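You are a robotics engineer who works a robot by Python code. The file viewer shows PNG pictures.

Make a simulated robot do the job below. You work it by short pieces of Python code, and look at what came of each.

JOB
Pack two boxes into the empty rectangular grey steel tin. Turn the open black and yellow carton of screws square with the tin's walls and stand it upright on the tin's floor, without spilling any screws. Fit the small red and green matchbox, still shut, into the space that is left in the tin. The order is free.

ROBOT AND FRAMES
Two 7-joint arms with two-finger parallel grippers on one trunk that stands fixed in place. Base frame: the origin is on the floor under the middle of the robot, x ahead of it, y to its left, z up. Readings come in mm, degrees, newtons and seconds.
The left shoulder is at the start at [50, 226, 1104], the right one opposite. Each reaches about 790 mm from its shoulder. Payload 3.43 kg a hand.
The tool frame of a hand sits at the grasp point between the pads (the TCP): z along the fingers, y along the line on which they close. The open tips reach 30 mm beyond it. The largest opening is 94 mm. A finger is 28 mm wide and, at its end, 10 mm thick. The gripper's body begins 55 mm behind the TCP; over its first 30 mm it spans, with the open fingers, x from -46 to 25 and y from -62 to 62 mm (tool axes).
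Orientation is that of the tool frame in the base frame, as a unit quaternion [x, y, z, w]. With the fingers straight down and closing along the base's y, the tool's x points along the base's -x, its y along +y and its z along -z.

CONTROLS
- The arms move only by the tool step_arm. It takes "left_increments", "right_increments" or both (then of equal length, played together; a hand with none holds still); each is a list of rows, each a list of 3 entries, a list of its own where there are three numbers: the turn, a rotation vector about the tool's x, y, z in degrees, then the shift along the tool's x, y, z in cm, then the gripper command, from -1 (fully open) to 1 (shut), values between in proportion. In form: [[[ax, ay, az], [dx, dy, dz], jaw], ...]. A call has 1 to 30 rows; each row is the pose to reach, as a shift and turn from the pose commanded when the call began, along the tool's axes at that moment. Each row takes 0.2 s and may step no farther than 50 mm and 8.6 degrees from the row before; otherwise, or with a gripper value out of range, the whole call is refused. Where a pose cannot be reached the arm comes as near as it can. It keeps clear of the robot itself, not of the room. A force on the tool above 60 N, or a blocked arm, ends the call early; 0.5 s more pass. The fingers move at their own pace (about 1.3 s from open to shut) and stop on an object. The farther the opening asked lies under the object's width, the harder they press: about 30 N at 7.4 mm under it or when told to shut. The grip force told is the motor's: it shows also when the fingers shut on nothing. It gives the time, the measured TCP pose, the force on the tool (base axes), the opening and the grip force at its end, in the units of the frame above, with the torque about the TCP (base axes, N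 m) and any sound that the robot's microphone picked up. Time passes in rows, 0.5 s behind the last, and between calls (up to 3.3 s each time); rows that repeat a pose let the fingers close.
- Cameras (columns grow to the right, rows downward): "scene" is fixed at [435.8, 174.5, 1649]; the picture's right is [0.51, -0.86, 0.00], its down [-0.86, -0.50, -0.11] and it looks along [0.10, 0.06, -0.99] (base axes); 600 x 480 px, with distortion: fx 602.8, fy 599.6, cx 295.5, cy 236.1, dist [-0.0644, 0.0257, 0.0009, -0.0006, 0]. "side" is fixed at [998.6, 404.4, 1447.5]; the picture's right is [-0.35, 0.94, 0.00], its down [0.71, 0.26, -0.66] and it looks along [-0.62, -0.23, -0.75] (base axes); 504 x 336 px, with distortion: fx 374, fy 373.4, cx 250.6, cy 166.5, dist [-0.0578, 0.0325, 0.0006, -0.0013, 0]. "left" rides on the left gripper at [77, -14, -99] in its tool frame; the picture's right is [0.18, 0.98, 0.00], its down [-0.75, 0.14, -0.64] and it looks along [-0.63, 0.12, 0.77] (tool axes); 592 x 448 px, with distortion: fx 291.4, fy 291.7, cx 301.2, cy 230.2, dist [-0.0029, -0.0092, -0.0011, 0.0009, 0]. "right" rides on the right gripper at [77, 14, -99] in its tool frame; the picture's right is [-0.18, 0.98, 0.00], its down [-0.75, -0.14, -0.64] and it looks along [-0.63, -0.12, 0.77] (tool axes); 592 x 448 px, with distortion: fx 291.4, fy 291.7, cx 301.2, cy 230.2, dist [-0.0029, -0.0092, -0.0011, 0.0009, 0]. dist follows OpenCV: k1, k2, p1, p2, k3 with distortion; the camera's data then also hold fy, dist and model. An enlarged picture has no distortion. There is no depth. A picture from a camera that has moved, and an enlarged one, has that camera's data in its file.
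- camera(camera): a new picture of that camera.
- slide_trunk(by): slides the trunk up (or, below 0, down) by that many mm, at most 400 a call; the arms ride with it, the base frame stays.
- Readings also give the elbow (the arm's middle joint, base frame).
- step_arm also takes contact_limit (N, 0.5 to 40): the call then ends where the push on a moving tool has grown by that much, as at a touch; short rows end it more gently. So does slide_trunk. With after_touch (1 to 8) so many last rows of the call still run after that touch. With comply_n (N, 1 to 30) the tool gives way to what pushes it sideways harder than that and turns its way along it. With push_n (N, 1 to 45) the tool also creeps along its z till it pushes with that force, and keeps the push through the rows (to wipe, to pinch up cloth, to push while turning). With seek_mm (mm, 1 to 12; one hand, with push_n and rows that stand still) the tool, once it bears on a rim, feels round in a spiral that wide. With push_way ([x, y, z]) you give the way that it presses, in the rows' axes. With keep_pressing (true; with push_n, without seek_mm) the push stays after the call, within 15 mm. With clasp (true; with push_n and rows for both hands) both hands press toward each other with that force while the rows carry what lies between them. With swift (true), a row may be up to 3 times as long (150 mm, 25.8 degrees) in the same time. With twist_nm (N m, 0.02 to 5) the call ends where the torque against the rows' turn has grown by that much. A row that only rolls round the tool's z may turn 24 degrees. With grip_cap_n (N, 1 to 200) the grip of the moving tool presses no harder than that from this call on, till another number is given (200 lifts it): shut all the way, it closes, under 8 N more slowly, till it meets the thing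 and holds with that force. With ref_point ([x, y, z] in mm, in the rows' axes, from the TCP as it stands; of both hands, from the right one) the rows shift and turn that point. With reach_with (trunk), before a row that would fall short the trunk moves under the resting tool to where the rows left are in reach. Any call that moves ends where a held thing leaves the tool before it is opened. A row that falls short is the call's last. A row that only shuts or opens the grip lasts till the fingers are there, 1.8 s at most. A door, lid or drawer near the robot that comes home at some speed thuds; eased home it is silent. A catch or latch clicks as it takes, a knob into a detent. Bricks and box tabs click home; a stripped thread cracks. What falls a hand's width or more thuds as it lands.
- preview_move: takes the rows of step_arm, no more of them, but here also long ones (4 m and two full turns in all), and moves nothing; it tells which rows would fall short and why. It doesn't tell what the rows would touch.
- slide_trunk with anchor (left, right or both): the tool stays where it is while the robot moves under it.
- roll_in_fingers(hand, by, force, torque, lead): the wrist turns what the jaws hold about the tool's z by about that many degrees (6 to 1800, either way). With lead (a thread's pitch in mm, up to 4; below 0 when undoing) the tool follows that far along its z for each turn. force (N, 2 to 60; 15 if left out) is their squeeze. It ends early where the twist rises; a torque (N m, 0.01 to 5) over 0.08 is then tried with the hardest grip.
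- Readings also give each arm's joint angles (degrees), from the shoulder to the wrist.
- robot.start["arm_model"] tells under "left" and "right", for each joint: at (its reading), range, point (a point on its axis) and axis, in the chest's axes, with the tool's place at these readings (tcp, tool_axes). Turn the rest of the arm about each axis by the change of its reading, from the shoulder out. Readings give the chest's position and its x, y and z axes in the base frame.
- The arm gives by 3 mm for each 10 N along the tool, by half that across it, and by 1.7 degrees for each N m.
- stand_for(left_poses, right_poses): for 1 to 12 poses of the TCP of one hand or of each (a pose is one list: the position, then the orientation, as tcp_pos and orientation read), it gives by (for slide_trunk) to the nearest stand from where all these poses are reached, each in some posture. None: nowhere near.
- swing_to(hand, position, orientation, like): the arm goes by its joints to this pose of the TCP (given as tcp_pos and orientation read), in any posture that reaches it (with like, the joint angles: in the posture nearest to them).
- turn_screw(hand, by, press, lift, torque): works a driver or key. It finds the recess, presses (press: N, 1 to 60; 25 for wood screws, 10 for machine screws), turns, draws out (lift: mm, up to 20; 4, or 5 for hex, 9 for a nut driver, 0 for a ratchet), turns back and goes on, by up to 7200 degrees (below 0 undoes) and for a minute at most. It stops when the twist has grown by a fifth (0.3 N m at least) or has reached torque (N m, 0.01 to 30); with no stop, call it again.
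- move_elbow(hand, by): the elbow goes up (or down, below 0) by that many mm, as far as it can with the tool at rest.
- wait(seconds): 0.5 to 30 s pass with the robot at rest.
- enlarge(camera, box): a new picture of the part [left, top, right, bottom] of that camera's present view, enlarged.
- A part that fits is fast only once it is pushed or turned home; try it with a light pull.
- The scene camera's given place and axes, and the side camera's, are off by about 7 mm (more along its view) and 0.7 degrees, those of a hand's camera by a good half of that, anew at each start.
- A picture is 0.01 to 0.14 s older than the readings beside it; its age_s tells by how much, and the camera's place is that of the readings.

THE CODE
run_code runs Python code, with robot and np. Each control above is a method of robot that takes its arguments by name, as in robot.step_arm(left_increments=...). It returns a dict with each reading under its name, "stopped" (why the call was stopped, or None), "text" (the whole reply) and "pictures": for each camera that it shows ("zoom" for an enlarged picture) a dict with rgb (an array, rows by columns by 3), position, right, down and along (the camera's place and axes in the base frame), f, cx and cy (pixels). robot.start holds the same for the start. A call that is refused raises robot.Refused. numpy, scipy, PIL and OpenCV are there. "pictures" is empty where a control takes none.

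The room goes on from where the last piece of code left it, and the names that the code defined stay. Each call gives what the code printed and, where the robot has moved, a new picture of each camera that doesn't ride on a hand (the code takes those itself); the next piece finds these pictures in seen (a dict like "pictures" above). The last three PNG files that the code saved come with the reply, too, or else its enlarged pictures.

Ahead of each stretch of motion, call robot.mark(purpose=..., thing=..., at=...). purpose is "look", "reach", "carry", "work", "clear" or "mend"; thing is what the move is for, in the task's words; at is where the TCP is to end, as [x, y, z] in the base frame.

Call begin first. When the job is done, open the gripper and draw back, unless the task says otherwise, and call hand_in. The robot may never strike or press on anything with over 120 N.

Request:
begin()

```text
The code runs in /workdir/runs/start0.
time: 0.0
left_tcp_pos: [301.6, 342.2, 1045.9]
left_orientation: [0.0, 1.0, 0.0, 0.0]
left_force: [-0.4, 0.0, -0.3]
left_moment: [-0.01, -0.02, -0.01]
left_opening: 93.8
left_grasp_force: 0.0
left_joint angles: [5.0, 109.8, 13.5, 126.2, 116.9, -92.7, 38.3]
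left_elbow: [58.8, 510.6, 1213.5]
right_tcp_pos: [406.7, 51.0, 1003.9]
right_orientation: [0.0, 1.0, 0.0, 0.0]
right_force: [-0.4, 0.9, 0.5]
right_moment: [-0.03, 0.01, 0.02]
right_opening: 94.3
right_grasp_force: 0.1
right_joint angles: [91.3, 3.9, -74.9, 87.2, -89.5, 105.3, -96.5]
right_elbow: [354.9, -226.5, 1113.9]
trunk travel left (down, up): [-132.0, 135.0]
chest position: [0.0, -0.8, 1104.0]
chest axes: [[1.0, 0.0, 0.0], [0.0, 1.0, 0.0], [0.0, 0.0, 1.0]]
at 0 s; pictures: scene, side
```

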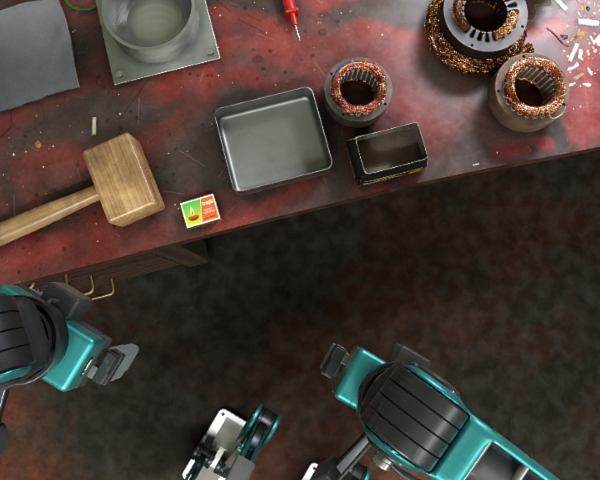

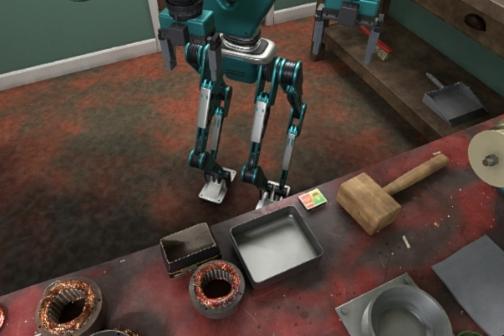

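```python
from PIL import Image
import cv2
print(robot.start.keys())
print(robot.start['arm_model'])
for k,v in robot.start['pictures'].items():
    print(k,{a:b for a,b in v.items() if a!='rgb'})
z1=robot.enlarge(camera='scene',box=[330,100,450,196])
z2=robot.enlarge(camera='side',box=[145,210,250,290])
z3=robot.enlarge(camera='scene',box=[160,70,360,240])
print(z1['text'])
print({a:b for a,b in z1['pictures']['zoom'].items() if a!='rgb'}, z1['pictures']['zoom']['rgb'].shape)
```

```text
dict_keys(['stopped', 'text', 'time', 'left_tcp_pos', 'left_orientation', 'left_force', 'left_moment', 'left_opening', 'left_grasp_force', 'left_joint angles', 'left_elbow', 'right_tcp_pos', 'right_orientation', 'right_force', 'right_moment', 'right_opening', 'right_grasp_force', 'right_joint angles', 'right_elbow', 'trunk travel left (down, up)', 'chest position', 'chest axes', 'pictures', 'arm_model'])
{'left': {'at': [5.02, 109.78, 13.51, 126.19, 116.88, -92.65, 38.33], 'range': [[-66.0, 170.0], [-23.0, 147.0], [-147.0, 147.0], [2.0, 144.0], [-164.0, 164.0], [-115.0, 115.0], [-172.0, 172.0]], 'point': [[50.0, 161.2, 0.0], [50.0, 225.6, 0.0], [47.3, 311.4, 30.7], [60.0, 509.9, 108.5], [144.5, 465.9, 121.9], [301.1, 342.1, 131.2], [301.1, 342.1, 76.2]], 'axis': [[0.0, -1.0, 0.0], [0.9962, 0.0, 0.0875], [0.0296, -0.941, -0.3372], [0.3128, 0.3291, -0.891], [-0.7837, 0.6194, -0.0463], [-0.6201, -0.7846, 0.0], [-0.0001, 0.0, 1.0]], 'slides': [False, False, False, False, False, False, False], 'tcp': [301.1, 342.1, -58.8], 'tool_axes': [[-1.0, -0.0002, -0.0001], [-0.0002, 1.0, 0.0], [0.0001, 0.0, -1.0]]}, 'right': {'at': [91.26, 3.91, -74.88, 87.16, -89.46, 105.26, -96.48], 'range': [[-66.0, 170.0], [-23.0, 147.0], [-147.0, 147.0], [2.0, 144.0], [-164.0, 164.0], [-115.0, 115.0], [-172.0, 172.0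]], 'point': [[50.0, -161.2, 0.0], [50.0, -225.6, 0.0], [140.9, -231.8, 2.0], [354.2, -227.1, 11.9], [384.4, -139.2, 36.9], [406.2, 52.4, 89.4], [406.2, 52.4, 34.4]], 'axis': [[0.0, -1.0, 0.0], [0.0221, 0.0, -0.9998], [0.9974, -0.0682, 0.022], [-0.0391, -0.2603, 0.9647], [0.1094, 0.9586, 0.263], [-0.9936, 0.1134, 0.0001], [-0.0002, -0.0002, -1.0]], 'slides': [False, False, False, False, False, False, False], 'tcp': [406.2, 52.4, -100.6], 'tool_axes': [[-1.0, 0.0004, 0.0002], [0.0004, 1.0, -0.0002], [-0.0002, -0.0002, -1.0]]}}
scene {'position': array([ 435.8,  174.5, 1649. ]), 'right': array([ 0.508 , -0.8614,  0.    ]), 'down': array([-0.8558, -0.5047, -0.1141]), 'along': array([ 0.0982,  0.0579, -0.9935]), 'f': 602.8, 'cx': 295.5, 'cy': 236.1, 'fy': 599.6, 'dist': array([-0.0644,  0.0257,  0.0009, -0.0006,  0.    ]), 'model': 'radial', 'age_s': 0.123}
right {'position': array([ 327.4,   67.2, 1104.2]), 'right': array([0.183 , 0.9831, 0.0012]), 'down': array([ 0.7534, -0.141 ,  0.6422]), 'along': array([ 0.6316, -0.1166, -0.7666]), 'f': 291.4, 'cx': 301.2, 'cy': 230.2, 'fy': 291.7, 'dist': array([-0.0029, -0.0092, -0.0011,  0.0009,  0.    ]), 'model': 'radial', 'age_s': 0.052}
left {'position': array([ 223.1,  326.2, 1143.6]), 'right': array([-1.843e-01,  9.829e-01, -5.000e-04]), 'down': array([0.7535, 0.1416, 0.642 ]), 'along': array([ 0.6311,  0.1179, -0.7668]), 'f': 291.4, 'cx': 301.2, 'cy': 230.2, 'fy': 291.7, 'dist': array([-0.0029, -0.0092, -0.0011,  0.0009,  0.    ]), 'model': 'radial', 'age_s': 0.027}
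side {'position': array([ 998.6,  404.4, 1447.5]), 'right': array([-0.3466,  0.938 ,  0.    ]), 'down': array([ 0.7062,  0.2609, -0.6582]), 'along': array([-0.6174, -0.2281, -0.7529]), 'f': 374.0, 'cx': 250.6, 'cy': 166.5, 'fy': 373.4, 'dist': array([-0.0578,  0.0325,  0.0006, -0.0013,  0.    ]), 'model': 'radial', 'age_s': 0.075}
4.90 times; it has an f, cx and cy of its own
{'position': array([ 435.8,  174.5, 1649. ]), 'right': array([ 0.508 , -0.8614,  0.    ]), 'down': array([-0.8558, -0.5047, -0.1141]), 'along': array([ 0.0982,  0.0579, -0.9935]), 'f': 2954.4, 'cx': -166.5, 'cy': 676.2, 'age_s': 0.123} (479, 600, 3)
at 0 s; pictures: 002_zoom.png, 003_zoom.png, 004_zoom.png
```

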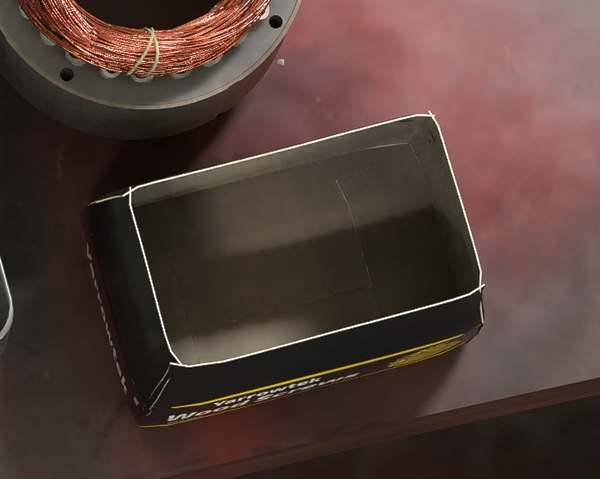

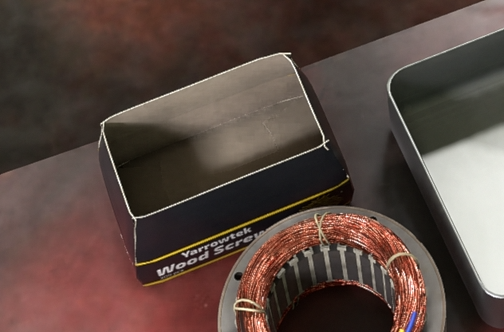

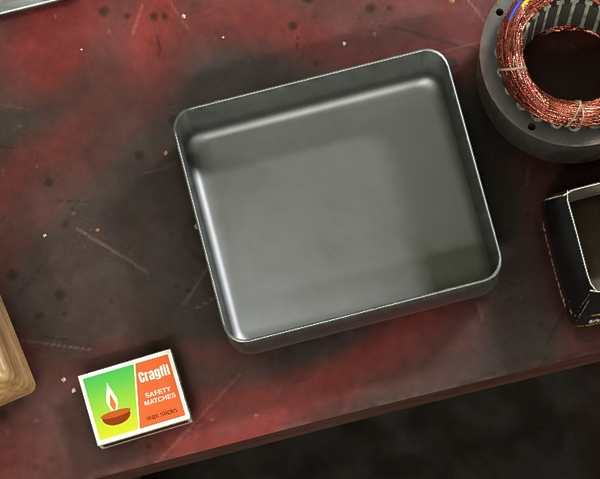

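```python
z4=robot.enlarge(camera='side',box=[215,180,365,295])
cl=robot.camera(camera='left'); cr=robot.camera(camera='right')
print(cl['pictures'].keys())
Image.fromarray(cl['pictures']['left']['rgb']).save('l.png')
Image.fromarray(cr['pictures']['right']['rgb']).save('r.png')
Image.fromarray(z4['pictures']['zoom']['rgb']).save('z4.png')
import os;print(os.listdir('.'))
```

```text
dict_keys(['left'])
['now.json', '.link', 'r.png', '.new', '.mark', '.shown', 'l.png', 'z4.png', 'printed.txt', 'pics']
at 0 s; pictures: l.png, r.png, z4.png
```

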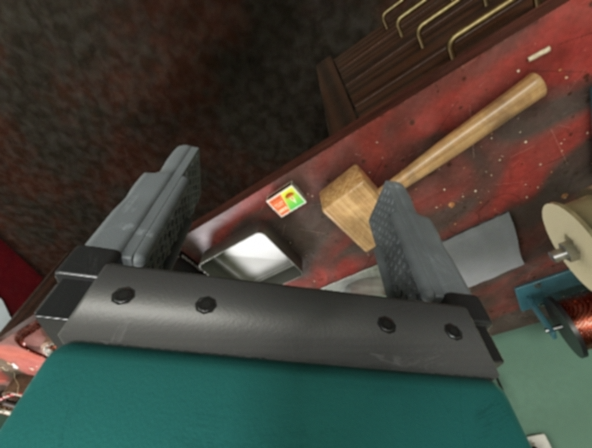

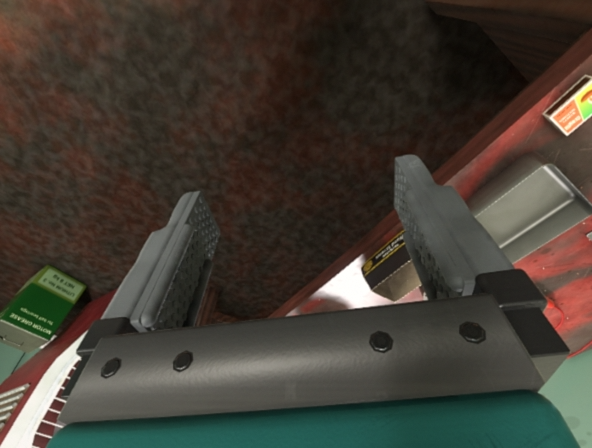

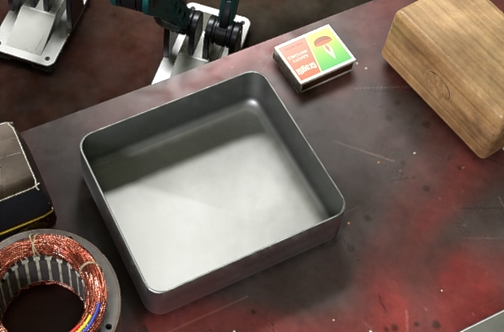

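```python
from scipy.spatial.transform import Rotation as Rot
from scipy.optimize import least_squares
np.set_printoptions(precision=2,suppress=True)
def ray(p,u,v):
    if 'dist' in p and p['dist'] is not None:
        K=np.array([[p['f'],0,p['cx']],[0,p.get('fy',p['f']),p['cy']],[0,0,1.]])
        x,y=cv2.undistortPoints(np.array([[[u,v]]],float),K,np.array(p['dist']))[0,0]
    else:
        x,y=(u-p['cx'])/p['f'],(v-p['cy'])/p.get('fy',p['f'])
    d=x*np.array(p['right'])+y*np.array(p['down'])+np.array(p['along'])
    return np.array(p['position'],float),d/np.linalg.norm(d)
def proj(p,X):
    X=np.atleast_2d(X)-p['position']
    c=np.stack([X@p['right'],X@p['down'],X@p['along']],1)
    K=np.array([[p['f'],0,p['cx']],[0,p.get('fy',p['f']),p['cy']],[0,0,1.]])
    d=np.array(p['dist']) if 'dist' in p else np.zeros(5)
    return cv2.projectPoints(c,np.zeros(3),np.zeros(3),K,d)[0][:,0]
def onz(p,u,v,z):
    o,d=ray(p,u,v); return o+d*(z-o[2])/d[2]
def tri(*obs):
    A=np.zeros((3,3));b=np.zeros(3);rs=[ray(*o) for o in obs]
    for o,d in rs:
        M=np.eye(3)-np.outer(d,d);A+=M;b+=M@o
    X=np.linalg.solve(A,b)
    return X,[round(float(np.linalg.norm(np.cross(X-o,d))),1) for o,d in rs]
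Z1,Z2,Z3,Z4=[z['pictures']['zoom'] for z in (z1,z2,z3,z4)]
# carton top corners
for a,b in [((131,189),(326,146)),((433,115),(135,218)),((482,288),(103,123)),((178,366),(285,54))]:
    print('carton',tri((Z1,*a),(Z2,*b)))
for a,b in [((79,377),(356,60)),((170,349),(301,84)),((191,419),(275,47)),((98,446),(329,24))]:
    print('match',tri((Z3,*a),(Z4,*b)))
for a,b in [((178,116),(344,211)),((440,52),(152,290)),((498,274),(83,138)),((231,338),(259,73))]:
    print('tin',tri((Z3,*a),(Z4,*b)))
m1=robot.enlarge(camera='scene',box=[150,170,250,250])['pictures']['zoom']
m2=robot.enlarge(camera='side',box=[270,170,354,226])['pictures']['zoom']
m3=robot.enlarge(camera='left',box=[190,160,350,290])['pictures']['zoom']
```

```text
carton (array([686.93, 219.42, 809.38]), [2.1, 2.1])
carton (array([750.79, 154.19, 810.96]), [2.5, 2.5])
carton (array([712.97, 116.72, 811.  ]), [2.5, 2.5])
carton (array([648.17, 181.06, 810.61]), [2.6, 2.6])
match (array([478.43, 395.98, 768.97]), [1.4, 1.4])
match (array([515.99, 361.64, 769.89]), [1.8, 1.8])
match (array([489.3 , 332.95, 770.22]), [1.2, 1.2])
match (array([452.01, 367.67, 770.29]), [1.3, 1.3])
tin (array([622.75, 417.44, 792.36]), [2.6, 2.6])
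tin (array([722.26, 315.12, 796.27]), [3.0, 3.0])
tin (array([633.9 , 229.94, 796.86]), [1.7, 1.7])
tin (array([534.86, 331.72, 794.91]), [2.2, 2.2])
at 0 s; pictures: 008_zoom.png, 009_zoom.png, 010_zoom.png
```

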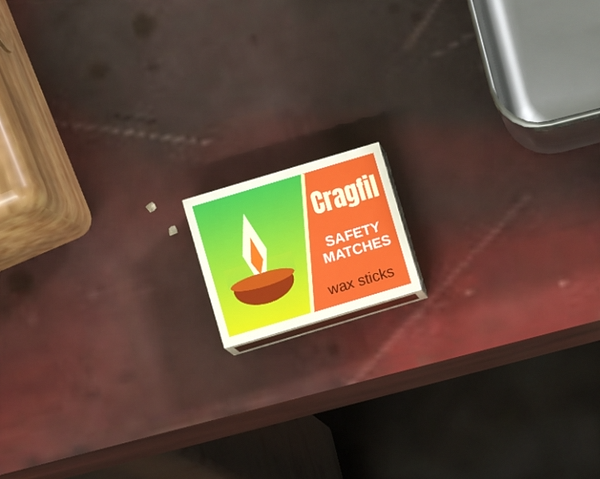

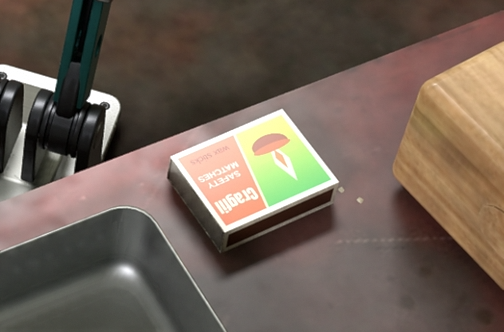

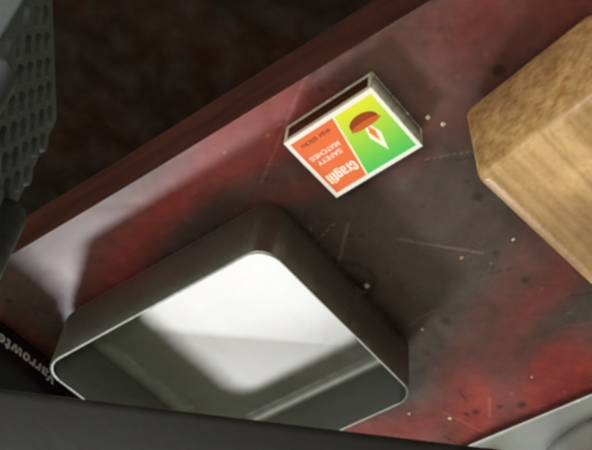

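```python
def up(p,name,s=2,gamma=1.0,box=None):
    im=p['rgb']
    if box: im=im[box[1]:box[3],box[0]:box[2]]
    im=(255*(im/255.)**gamma).astype(np.uint8)
    im=cv2.resize(im,None,fx=s,fy=s,interpolation=cv2.INTER_CUBIC)
    Image.fromarray(im).save(name)
c1=robot.enlarge(camera='scene',box=[338,112,438,192])['pictures']['zoom']
c2=robot.enlarge(camera='side',box=[148,218,238,282])['pictures']['zoom']
c3=robot.enlarge(camera='right',box=[340,60,592,320])['pictures']['zoom']
up(c1,'c1.png',2,0.55);up(c2,'c2.png',2,0.55);up(c3,'c3.png',2,0.7)
print(c1['rgb'].shape,c2['rgb'].shape,c3['rgb'].shape)
```

```text
(479, 600, 3) (332, 504, 3) (450, 592, 3)
at 0 s; pictures: c1.png, c2.png, c3.png
```

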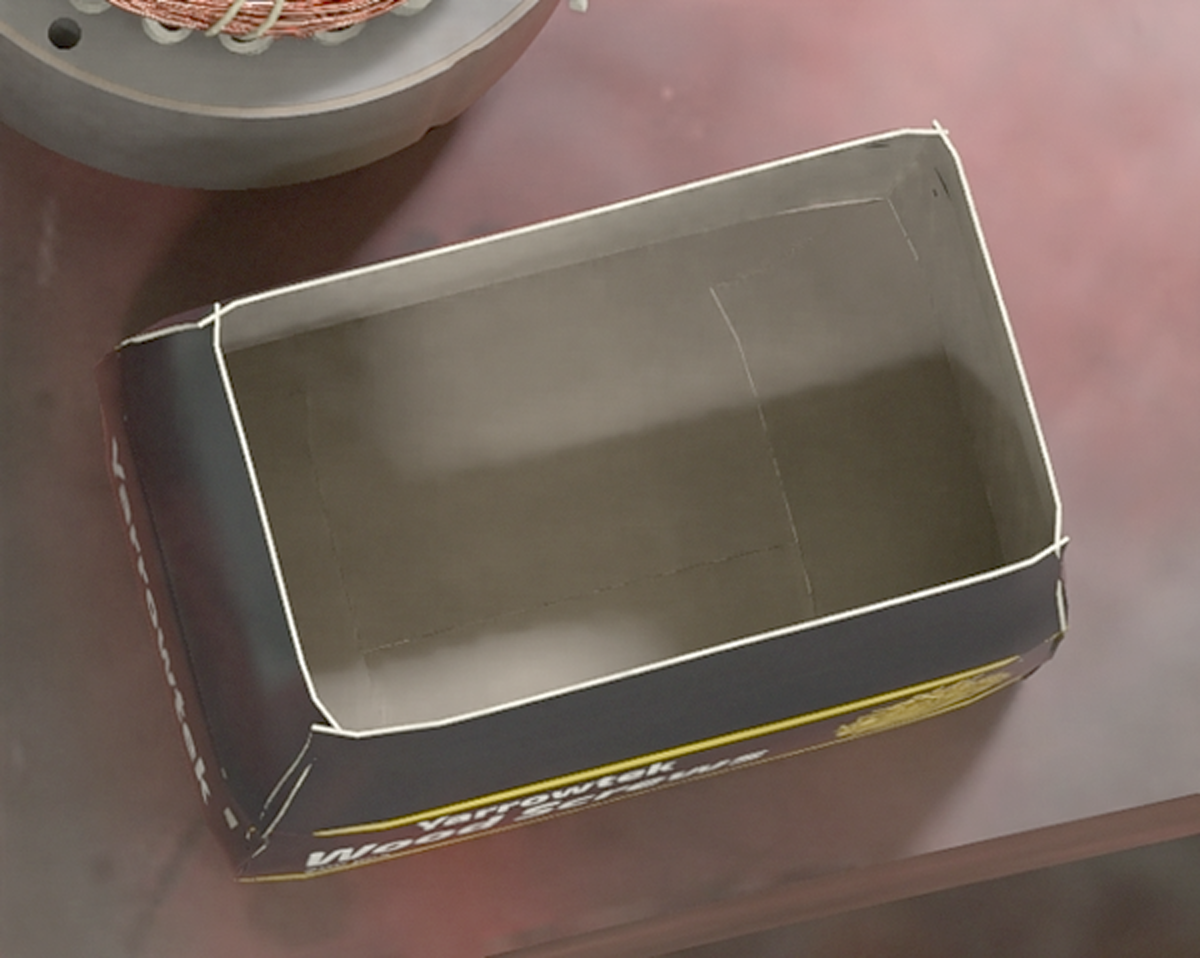

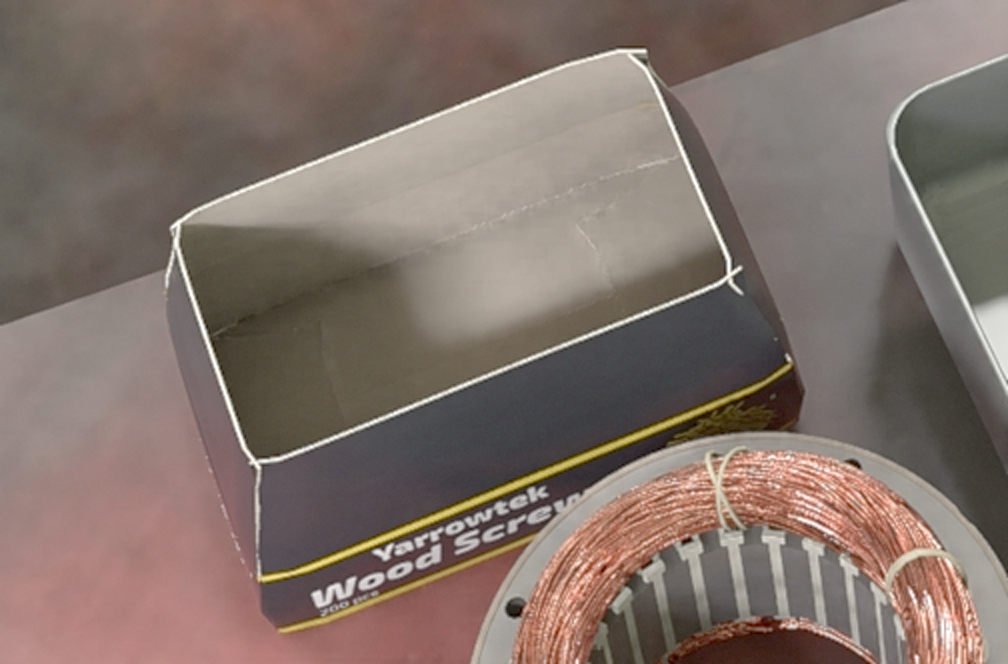

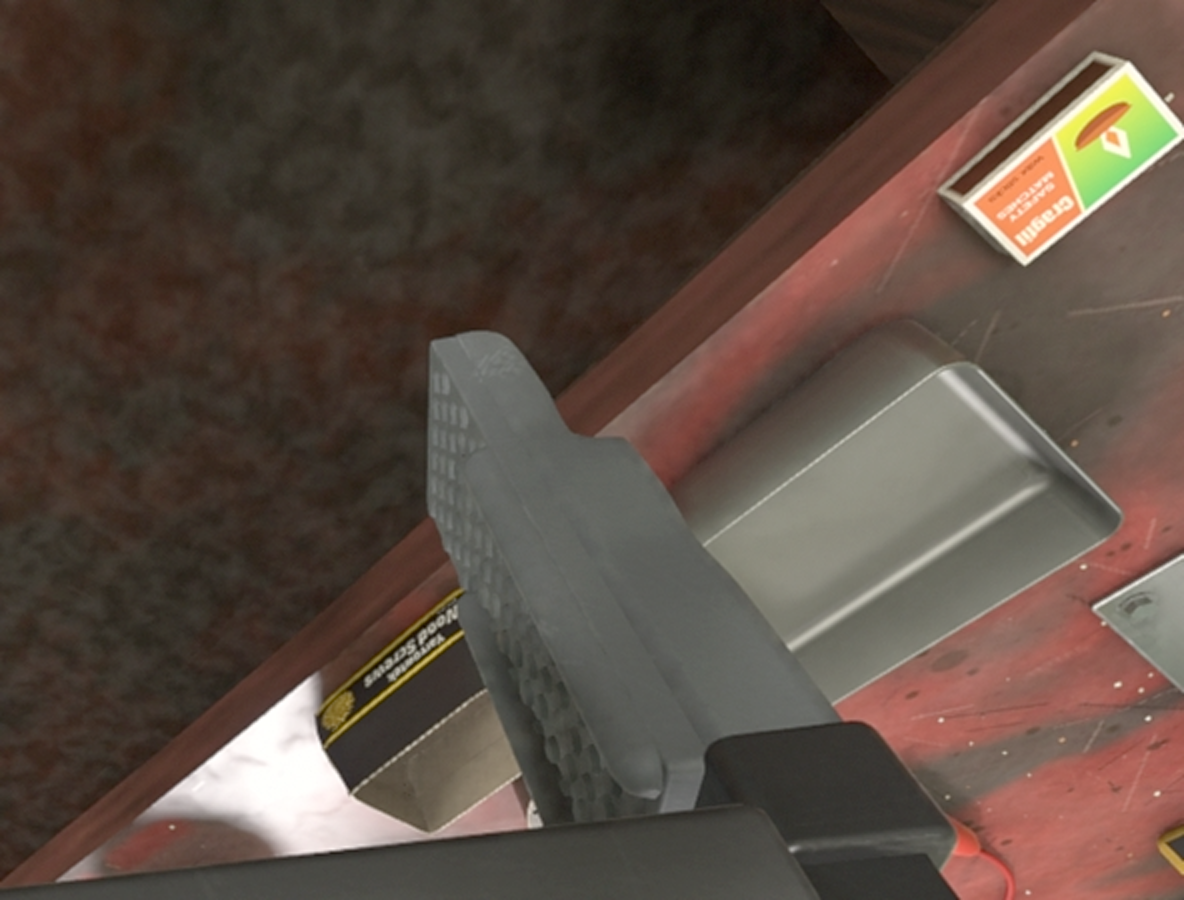

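```python
def h(u,v,s=2): return ((u+.5)/s-.5,(v+.5)/s-.5)
OBS={
'mA':[('scene',m1,183,200),('side',m2,339,181),('left',m3,422,146)],
'mB':[('scene',m1,379,143),('side',m2,224,233),('left',m3,336,197),('right',c3,*h(1025,265))],
'mC':[('scene',m1,424,289),('side',m2,170,156),('left',m3,284,143),('right',c3,*h(964,203))],
'mD':[('scene',m1,224,348),('side',m2,281,108),('left',m3,373,83),('right',c3,*h(1128,61))],
'mDb':[('scene',m1,234,356),('left',m3,372,72),('right',c3,*h(1095,51))],
'mCb':[('scene',m1,427,297),('left',m3,287,127),('right',c3,*h(939,189))],
'cr1':[('scene',m1,151,207),('side',m2,360,200),('left',m3,443,124)],
'cr2':[('scene',m1,173,230),('side',m2,341,190),('left',m3,428,118),('right',c3,*h(1168,97))],
'c1':[('scene',c1,*h(217,313)),('side',c2,*h(730,277))],
'c2':[('scene',c1,*h(942,133)),('side',c2,*h(258,461)),('right',c3,*h(430,832))],
'c3':[('scene',c1,*h(1060,545)),('side',c2,*h(178,226)),('right',c3,*h(351,794))],
'c4':[('scene',c1,*h(337,731)),('side',c2,*h(632,53))],
}
CAMS=['scene','side','left','right']
def corr(p,c):
    # c: rotvec (deg) and shift (mm) in the camera's own axes
    B=np.stack([p['right'],p['down'],p['along']],1)
    U,_,Vt=np.linalg.svd(B);B=U@Vt
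    B2=B@Rot.from_rotvec(np.radians(c[:3])).as_matrix()
    q=dict(p);q['right'],q['down'],q['along']=B2.T;q['position']=np.array(p['position'])+B@c[3:]
    return q
SIG={'scene':[.4]*3+[3.5,3.5,6],'side':[.4]*3+[3.5,3.5,6],'left':[.25]*3+[2.2]*3,'right':[.25]*3+[2.2]*3}
def BA(OBS):
    names=list(OBS)
    X0=np.array([tri(*[o[1:] for o in OBS[n]])[0] for n in names])
    def res(x):
        C=dict(zip(CAMS,x[:24].reshape(4,6)));X=x[24:].reshape(-1,3);r=[]
        for c in CAMS:r+=list(C[c]/SIG[c])
        for n,P in zip(names,X):
            for c,p,u,v in OBS[n]:
                r+=list((proj(corr(p,C[c]),P)[0]-[u,v])/1.0)
        return np.array(r)
    s=least_squares(res,np.r_[np.zeros(24),X0.ravel()])
    C=dict(zip(CAMS,s.x[:24].reshape(4,6)));X=dict(zip(names,s.x[24:].reshape(-1,3)))
    cov=np.linalg.inv(s.jac.T@s.jac)
    print('rms',np.sqrt(np.mean(s.fun[24:]**2)),'max',abs(s.fun[24:]).max(),'sd',np.sqrt(np.diag(cov))[24:27])
    return C,X
C,X=BA(OBS)
for k in C:print(k,C[k])
for k in X:print(k,X[k])
```

```text
rms 0.5572135104828002 max 2.009977409813928 sd [2.13 2.27 3.51]
scene [-0.16  0.56  0.28  1.19  1.42  2.54]
side [-0.25 -0.31  0.17 -1.45  0.32  4.85]
left [-0.13  0.34 -0.14  2.52  2.5  -1.98]
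right [ 0.12 -0.15 -0.06 -1.23 -1.08  1.89]
mA [481.29 388.25 763.16]
mB [518.5  353.61 762.46]
mC [492.11 325.05 762.98]
mD [454.35 360.05 762.15]
mDb [454.49 359.53 750.24]
mCb [491.82 325.45 749.5 ]
cr1 [476.49 397.65 749.1 ]
cr2 [474.29 389.81 749.  ]
c1 [688.31 210.6  803.51]
c2 [752.44 145.26 804.13]
c3 [714.76 107.95 804.13]
c4 [650.32 172.56 804.16]
at 0 s; pictures: none, as the robot has not moved
```

```python
ZT=748.7
t1=robot.enlarge(camera='scene',box=[198,78,352,200])['pictures']['zoom']
t2=robot.enlarge(camera='side',box=[210,200,348,292])['pictures']['zoom']
T1,T2=corr(t1,C['scene']),corr(t2,C['side'])
C1,C2,C3,M3=corr(c1,C['scene']),corr(c2,C['side']),corr(c3,C['right']),corr(m3,C['left'])
print('bottom near-left',onz(C1,*h(238,882),ZT),'near-right',onz(C1,*h(1030,675),ZT))
print('bottom far-right',onz(C2,*h(277,633),ZT),'far-left',onz(C2,*h(798,428),ZT))
for z in (768,772,776):
    print(z,'shoulder NL',onz(C1,*h(250,835),z),'NR',onz(C1,*h(1064,633),z),'FL',onz(C1,*h(118,347),z),'| FR',onz(C2,*h(258,572),z),'FL',onz(C2,*h(790,357),z))
print(tri((C1,*h(118,347)),(C2,*h(790,357))))
up(t1,'t1.png',2,0.7);up(t2,'t2.png',2,0.7)
s1=robot.enlarge(camera='scene',box=[290,45,470,190])['pictures']['zoom'];up(s1,'s1.png',2,0.7)
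```

```text
bottom near-left [640.83 173.81 748.7 ] near-right [716.1   98.79 748.7 ]
bottom far-right [761.47 143.71 748.7 ] far-left [688.01 220.27 748.7 ]
768 shoulder NL [642.41 175.45 768.  ] NR [716.98  99.28 768.  ] FL [688.73 220.93 768.  ] | FR [758.57 141.78 768.  ] FL [683.25 217.89 768.  ]
772 shoulder NL [641.47 175.44 772.  ] NR [715.7   99.61 772.  ] FL [687.58 220.71 772.  ] | FR [759.97 143.33 772.  ] FL [685.1  218.98 772.  ]
776 shoulder NL [640.53 175.42 776.  ] NR [714.42  99.95 776.  ] FL [686.43 220.49 776.  ] | FR [761.38 144.87 776.  ] FL [686.96 220.07 776.  ]
(array([686.66, 220.24, 775.61]), [0.3, 0.3])
at 0 s; pictures: t1.png, t2.png, s1.png
```

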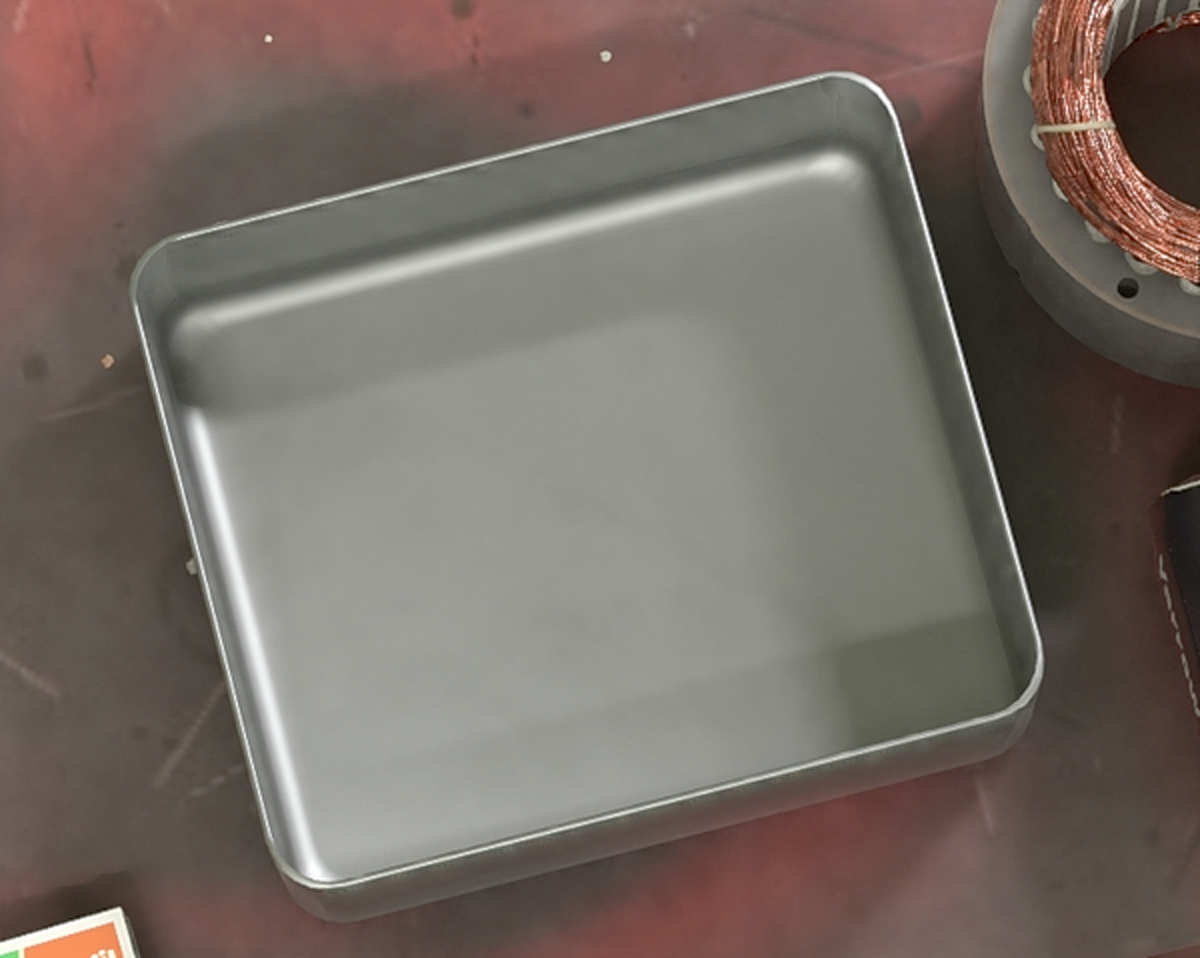

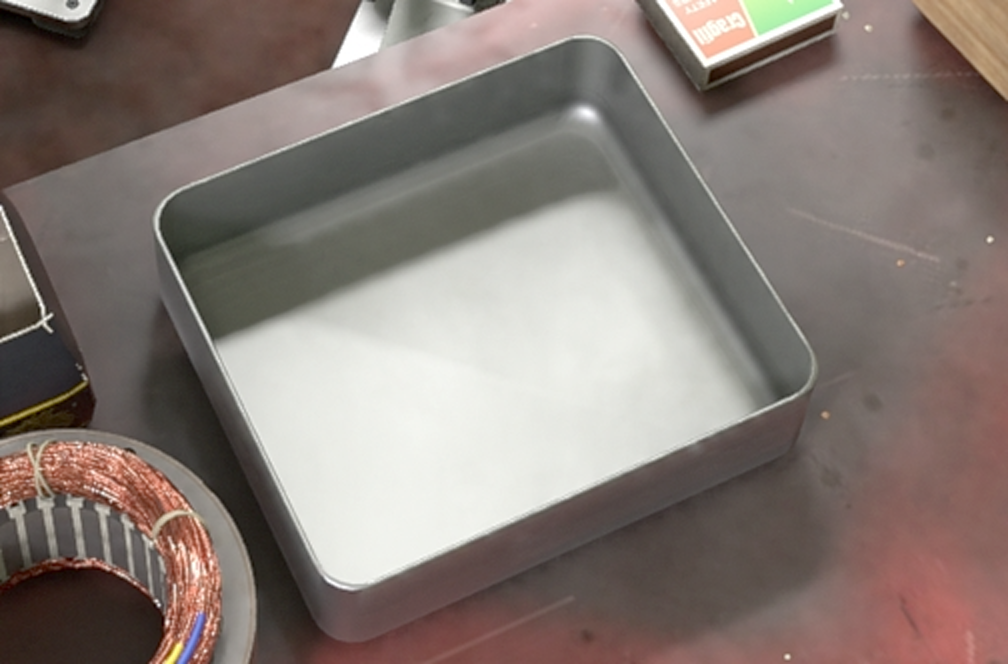

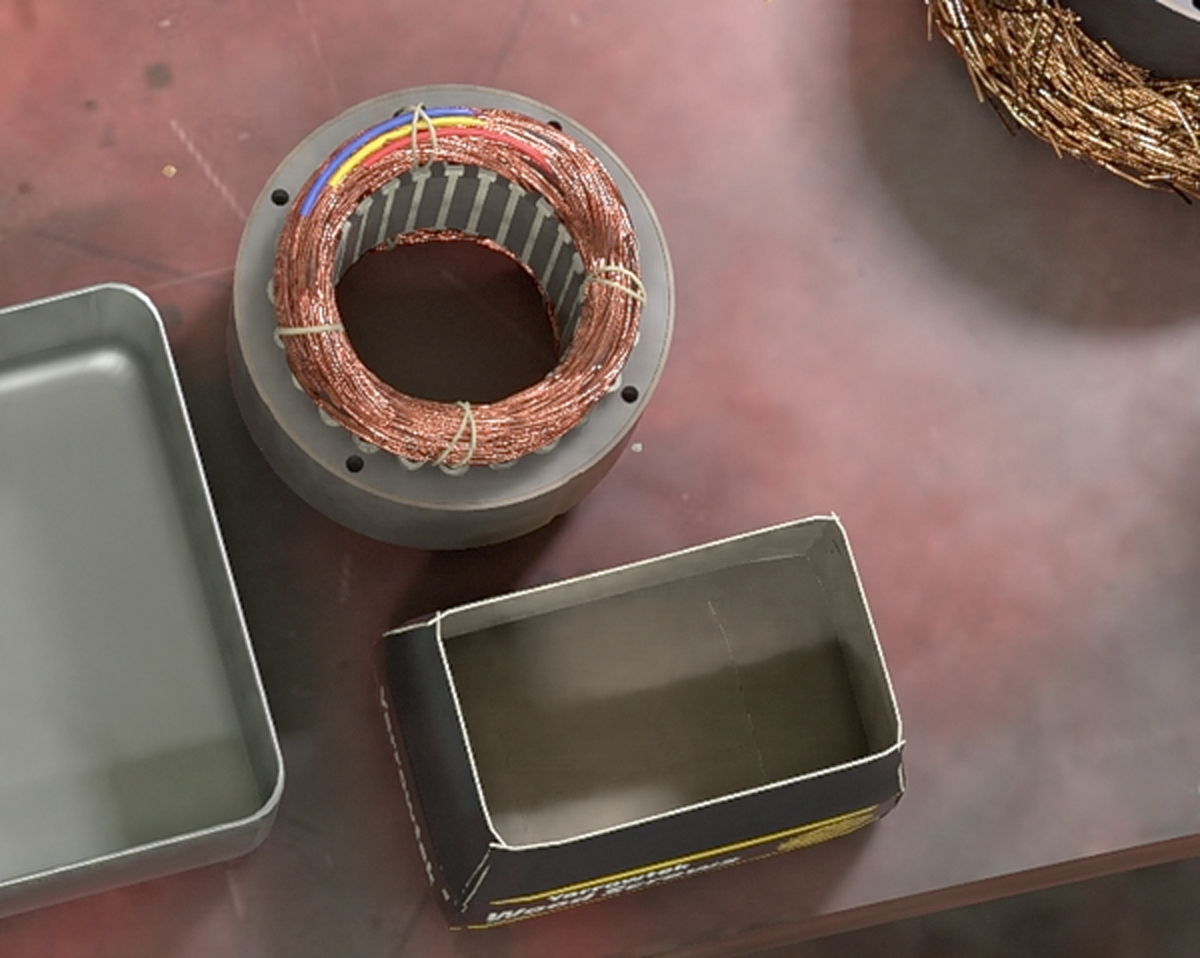

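```python
S1=corr(s1,C['scene'])
def sd_rr(P,cx,cy,a,L,W,r):
    c,s=np.cos(np.radians(a)),np.sin(np.radians(a))
    d=np.atleast_2d(P)[:,:2]-[cx,cy]
    q=np.abs(np.stack([d@[c,s],d@[-s,c]],1))-[L/2-r,W/2-r]
    return np.linalg.norm(np.maximum(q,0),axis=1)+np.minimum(q.max(1),0)-r
def rr(cx,cy,a,L,W,r,z,n=8):
    pts=[]
    for k,(sx,sy) in enumerate([(1,1),(-1,1),(-1,-1),(1,-1)]):
        for t in np.linspace(0,np.pi/2,n)+k*np.pi/2:
            pts.append([sx*(L/2-r)+r*np.cos(t),sy*(W/2-r)+r*np.sin(t)])
    pts=np.array(pts+[pts[0]]);c,s=np.cos(np.radians(a)),np.sin(np.radians(a))
    return np.c_[cx+pts@[c,-s],cy+pts@[s,c],np.full(len(pts),z)]
def dens(P,step=3):
    out=[]
    for a,b in zip(P[:-1],P[1:]):
        n=max(1,int(np.linalg.norm(b-a)/step));out+=[a+(b-a)*t for t in np.arange(n)/n]
    return np.array(out+[P[-1]])
def overlay(p,polys,name,s=2,gamma=0.7):
    im=(255*(p['rgb']/255.)**gamma).astype(np.uint8);im=cv2.resize(im,None,fx=s,fy=s,interpolation=cv2.INTER_CUBIC)
    for P in polys:
        uv=(proj(p,dens(np.array(P,float)))+.5)*s-.5
        cv2.polylines(im,[np.round(uv*16).astype(np.int32)],False,(0,255,255),1,cv2.LINE_AA,4)
    Image.fromarray(im).save(name)
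rim=[(T1,h(*q)) for q in [(180,237),(500,155),(820,74),(878,87),(900,130),(970,385),(1041,648),(1031,693),(990,718),(660,802),(340,885),(285,870),(268,835),(200,565),(133,300),(143,260)]]+\
    [(T2,h(*q)) for q in [(190,186),(380,110),(560,41),(630,68),(720,210),(810,355),(785,399),(580,490),(370,585),(320,572),(240,400),(158,230)]]
f=lambda x:np.concatenate([sd_rr(onz(p,*q,x[6]),*x[:6]) for p,q in rim])
s=least_squares(f,[630,315,-45,150,130,12,788]);TIN=s.x;print(TIN,s.fun)
body=np.array([[640.7,175],[715,99.5],[761.4,144.4],[687,220.2]]);print(body.mean(0),np.degrees(np.arctan2(*(body[1]+body[2]-body[0]-body[3])[::-1])),np.linalg.norm(body[1]-body[0]),np.linalg.norm(body[2]-body[1]))
top=np.array([X[k] for k in('c4','c3','c2','c1')]);print(top.mean(0),np.degrees(np.arctan2(*(top[1]+top[2]-top[0]-top[3])[1::-1])),np.linalg.norm(top[1]-top[0]),np.linalg.norm(top[2]-top[1]))
mb=np.array([X[k] for k in('mD','mC','mB','mA')]);print(mb.mean(0),np.degrees(np.arctan2(*(mb[1]+mb[2]-mb[0]-mb[3])[1::-1])),np.linalg.norm(mb[1]-mb[0]),np.linalg.norm(mb[2]-mb[1]))
print('stator holes',tri((S1,*h(354,464)),(C2,*h(852,465))),tri((S1,*h(629,394)),(C2,*h(515,607))))
zs=tri((S1,*h(629,394)),(C2,*h(515,607)))[0][2]
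P=np.array([onz(S1,*h(*q),zs) for q in [(233,300),(455,85),(676,298),(452,509)]]);print(P,P.mean(0),np.linalg.norm(P-P.mean(0),axis=1))
print('tie top',tri((S1,*h(468,425)),(C2,*h(720,480))))
print('bench edge',onz(S1,*h(660,955),ZT),onz(S1,*h(1198,835),ZT))
overlay(T1,[rr(*TIN)],'a.png');overlay(M3,[rr(*TIN)],'b.png');overlay(C3,[rr(*TIN)],'c.png')
```

```text
[630.88 315.39 -45.16 148.46 128.71  11.07 789.24] [-0.39  0.02  0.24  0.09  0.17  0.22  0.06 -0.28 -0.24 -0.27  0.01  0.43
  0.36  0.26  0.25  0.01 -0.06  0.51  0.11  0.13 -0.38 -1.03 -0.18 -0.11
  0.45  0.6  -0.52 -0.47]
[701.02 159.77] -45.49655099053017 105.92799441129807 64.5675615150518
[701.46 159.09 803.98] -45.30490580281042 91.25449367980819 53.02943476214668
[486.56 356.74 762.69] -42.887278169088454 51.50255961079738 38.88964525175978
stator holes (array([711.96, 244.77, 795.2 ]), [0.1, 0.1]) (array([757.83, 198.94, 794.78]), [0.4, 0.4])
[[731.41 287.52 794.78]
 [800.99 269.11 794.78]
 [782.62 201.08 794.78]
 [714.14 220.71 794.78]] [757.29 244.6  794.78] [50.12 50.11 50.36 49.33]
tie top (array([728.38, 226.46, 807.68]), [0.1, 0.1])
bench edge [660.32 128.2  748.7 ] [749.36  32.62 748.7 ]
at 0 s; pictures: a.png, b.png, c.png
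```

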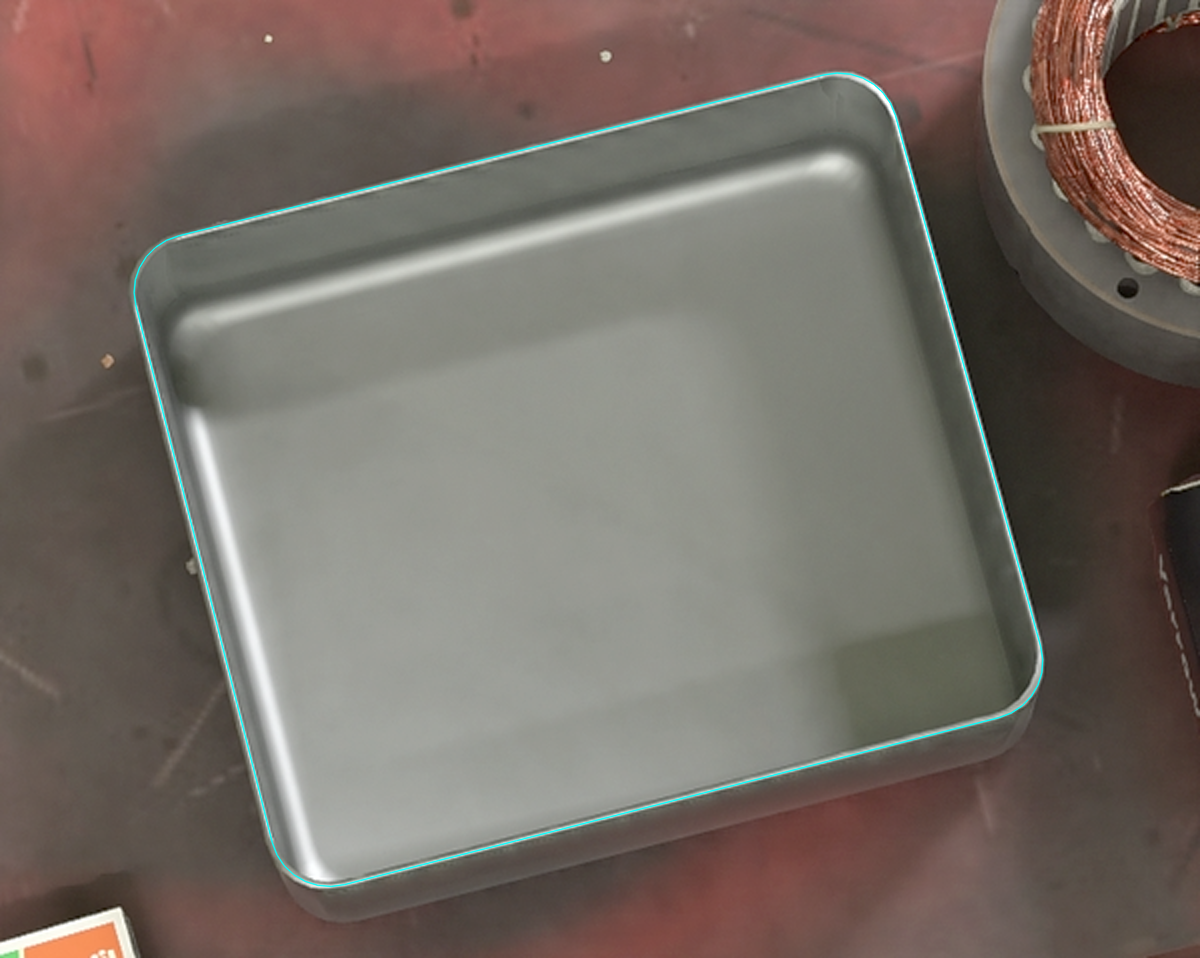

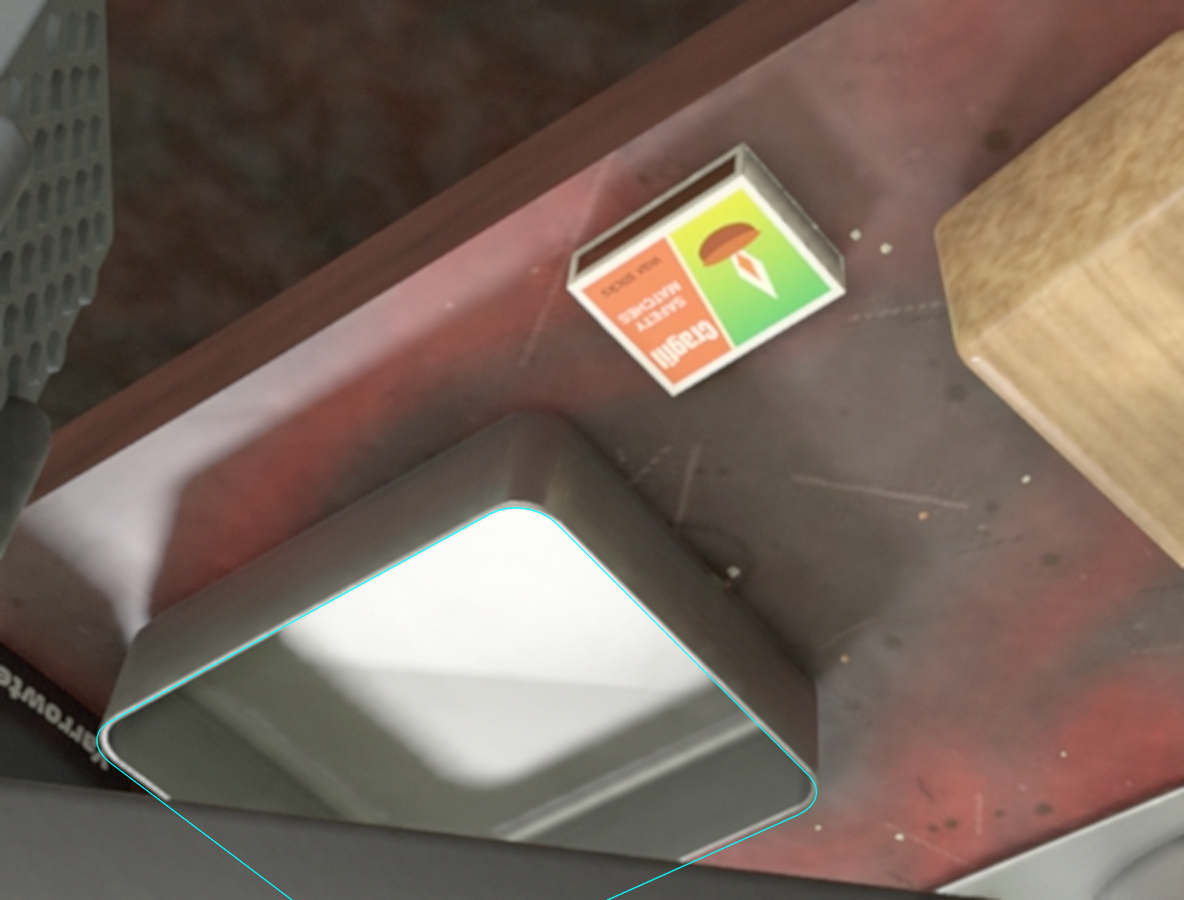

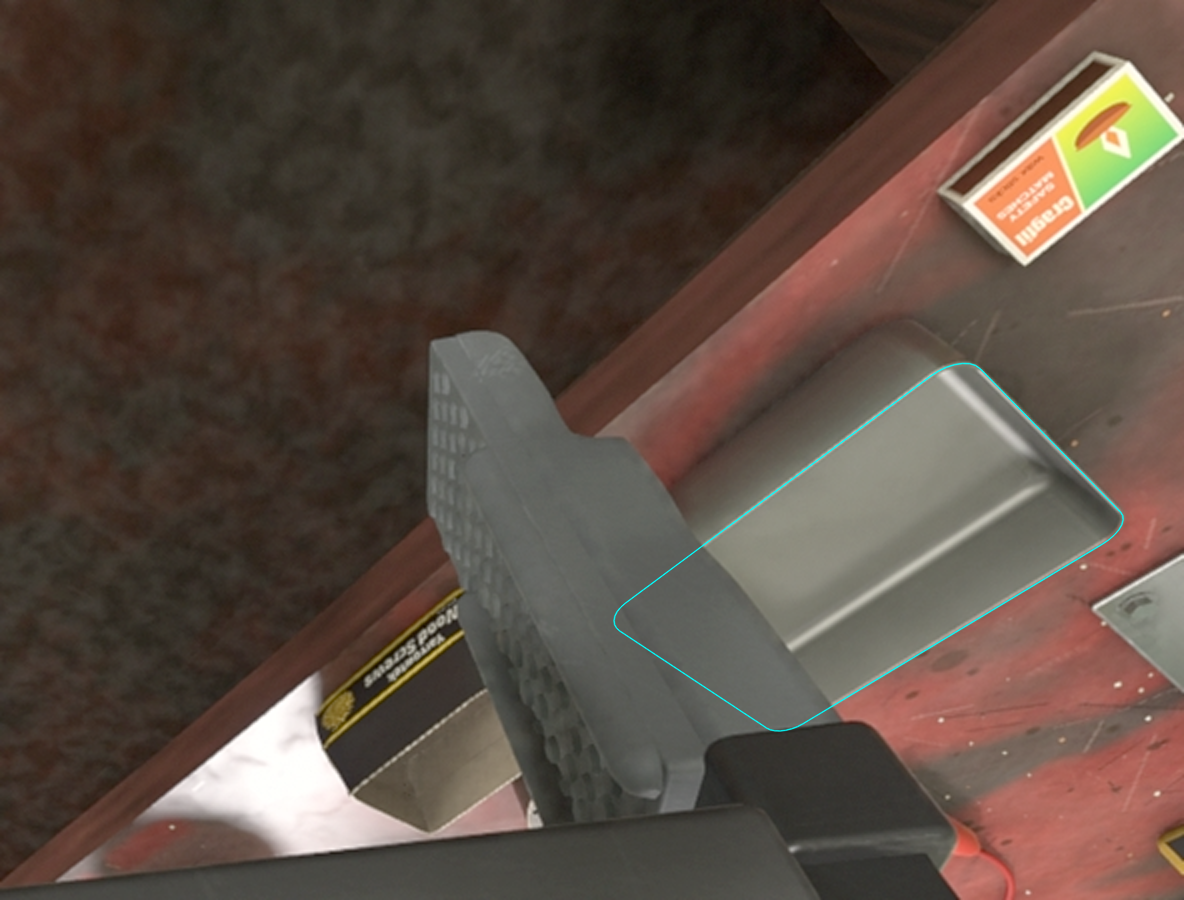

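```python
g1=robot.enlarge(camera='side',box=[300,0,395,66])['pictures']['zoom']
g2=robot.enlarge(camera='scene',box=[60,310,160,400])['pictures']['zoom']
g3=robot.enlarge(camera='side',box=[145,10,240,76])['pictures']['zoom']
up(g1,'a.png',2,0.6);up(g2,'b.png',2,0.6);up(g3,'c.png',2,0.6)
R0=Rot.from_quat([0,1,0,0])
def ori(yaw,tilt,roll=0):
    # yaw about base z; tilt: fingers point forward (toward the yawed x)
    return Rot.from_euler('z',yaw,degrees=True)*Rot.from_euler('x',roll,degrees=True)*Rot.from_euler('y',-tilt,degrees=True)*R0
print(ori(-45.4,30).as_matrix())
for t in (15,20,25,30,35,40,45):
    r=robot.stand_for(left_poses=[[701,160,790]+list(ori(-45.4,t).as_quat())])
    print(t,r['text'])
```

```text
[[-0.61  0.71  0.35]
 [ 0.62  0.7  -0.36]
 [-0.5   0.   -0.87]]
15 by: None
20 by: None
25 by: None
30 by: None
35 by: None
40 by: None
45 by: -100.0
at 0 s; pictures: scene, side, a.png, b.png, c.png
```

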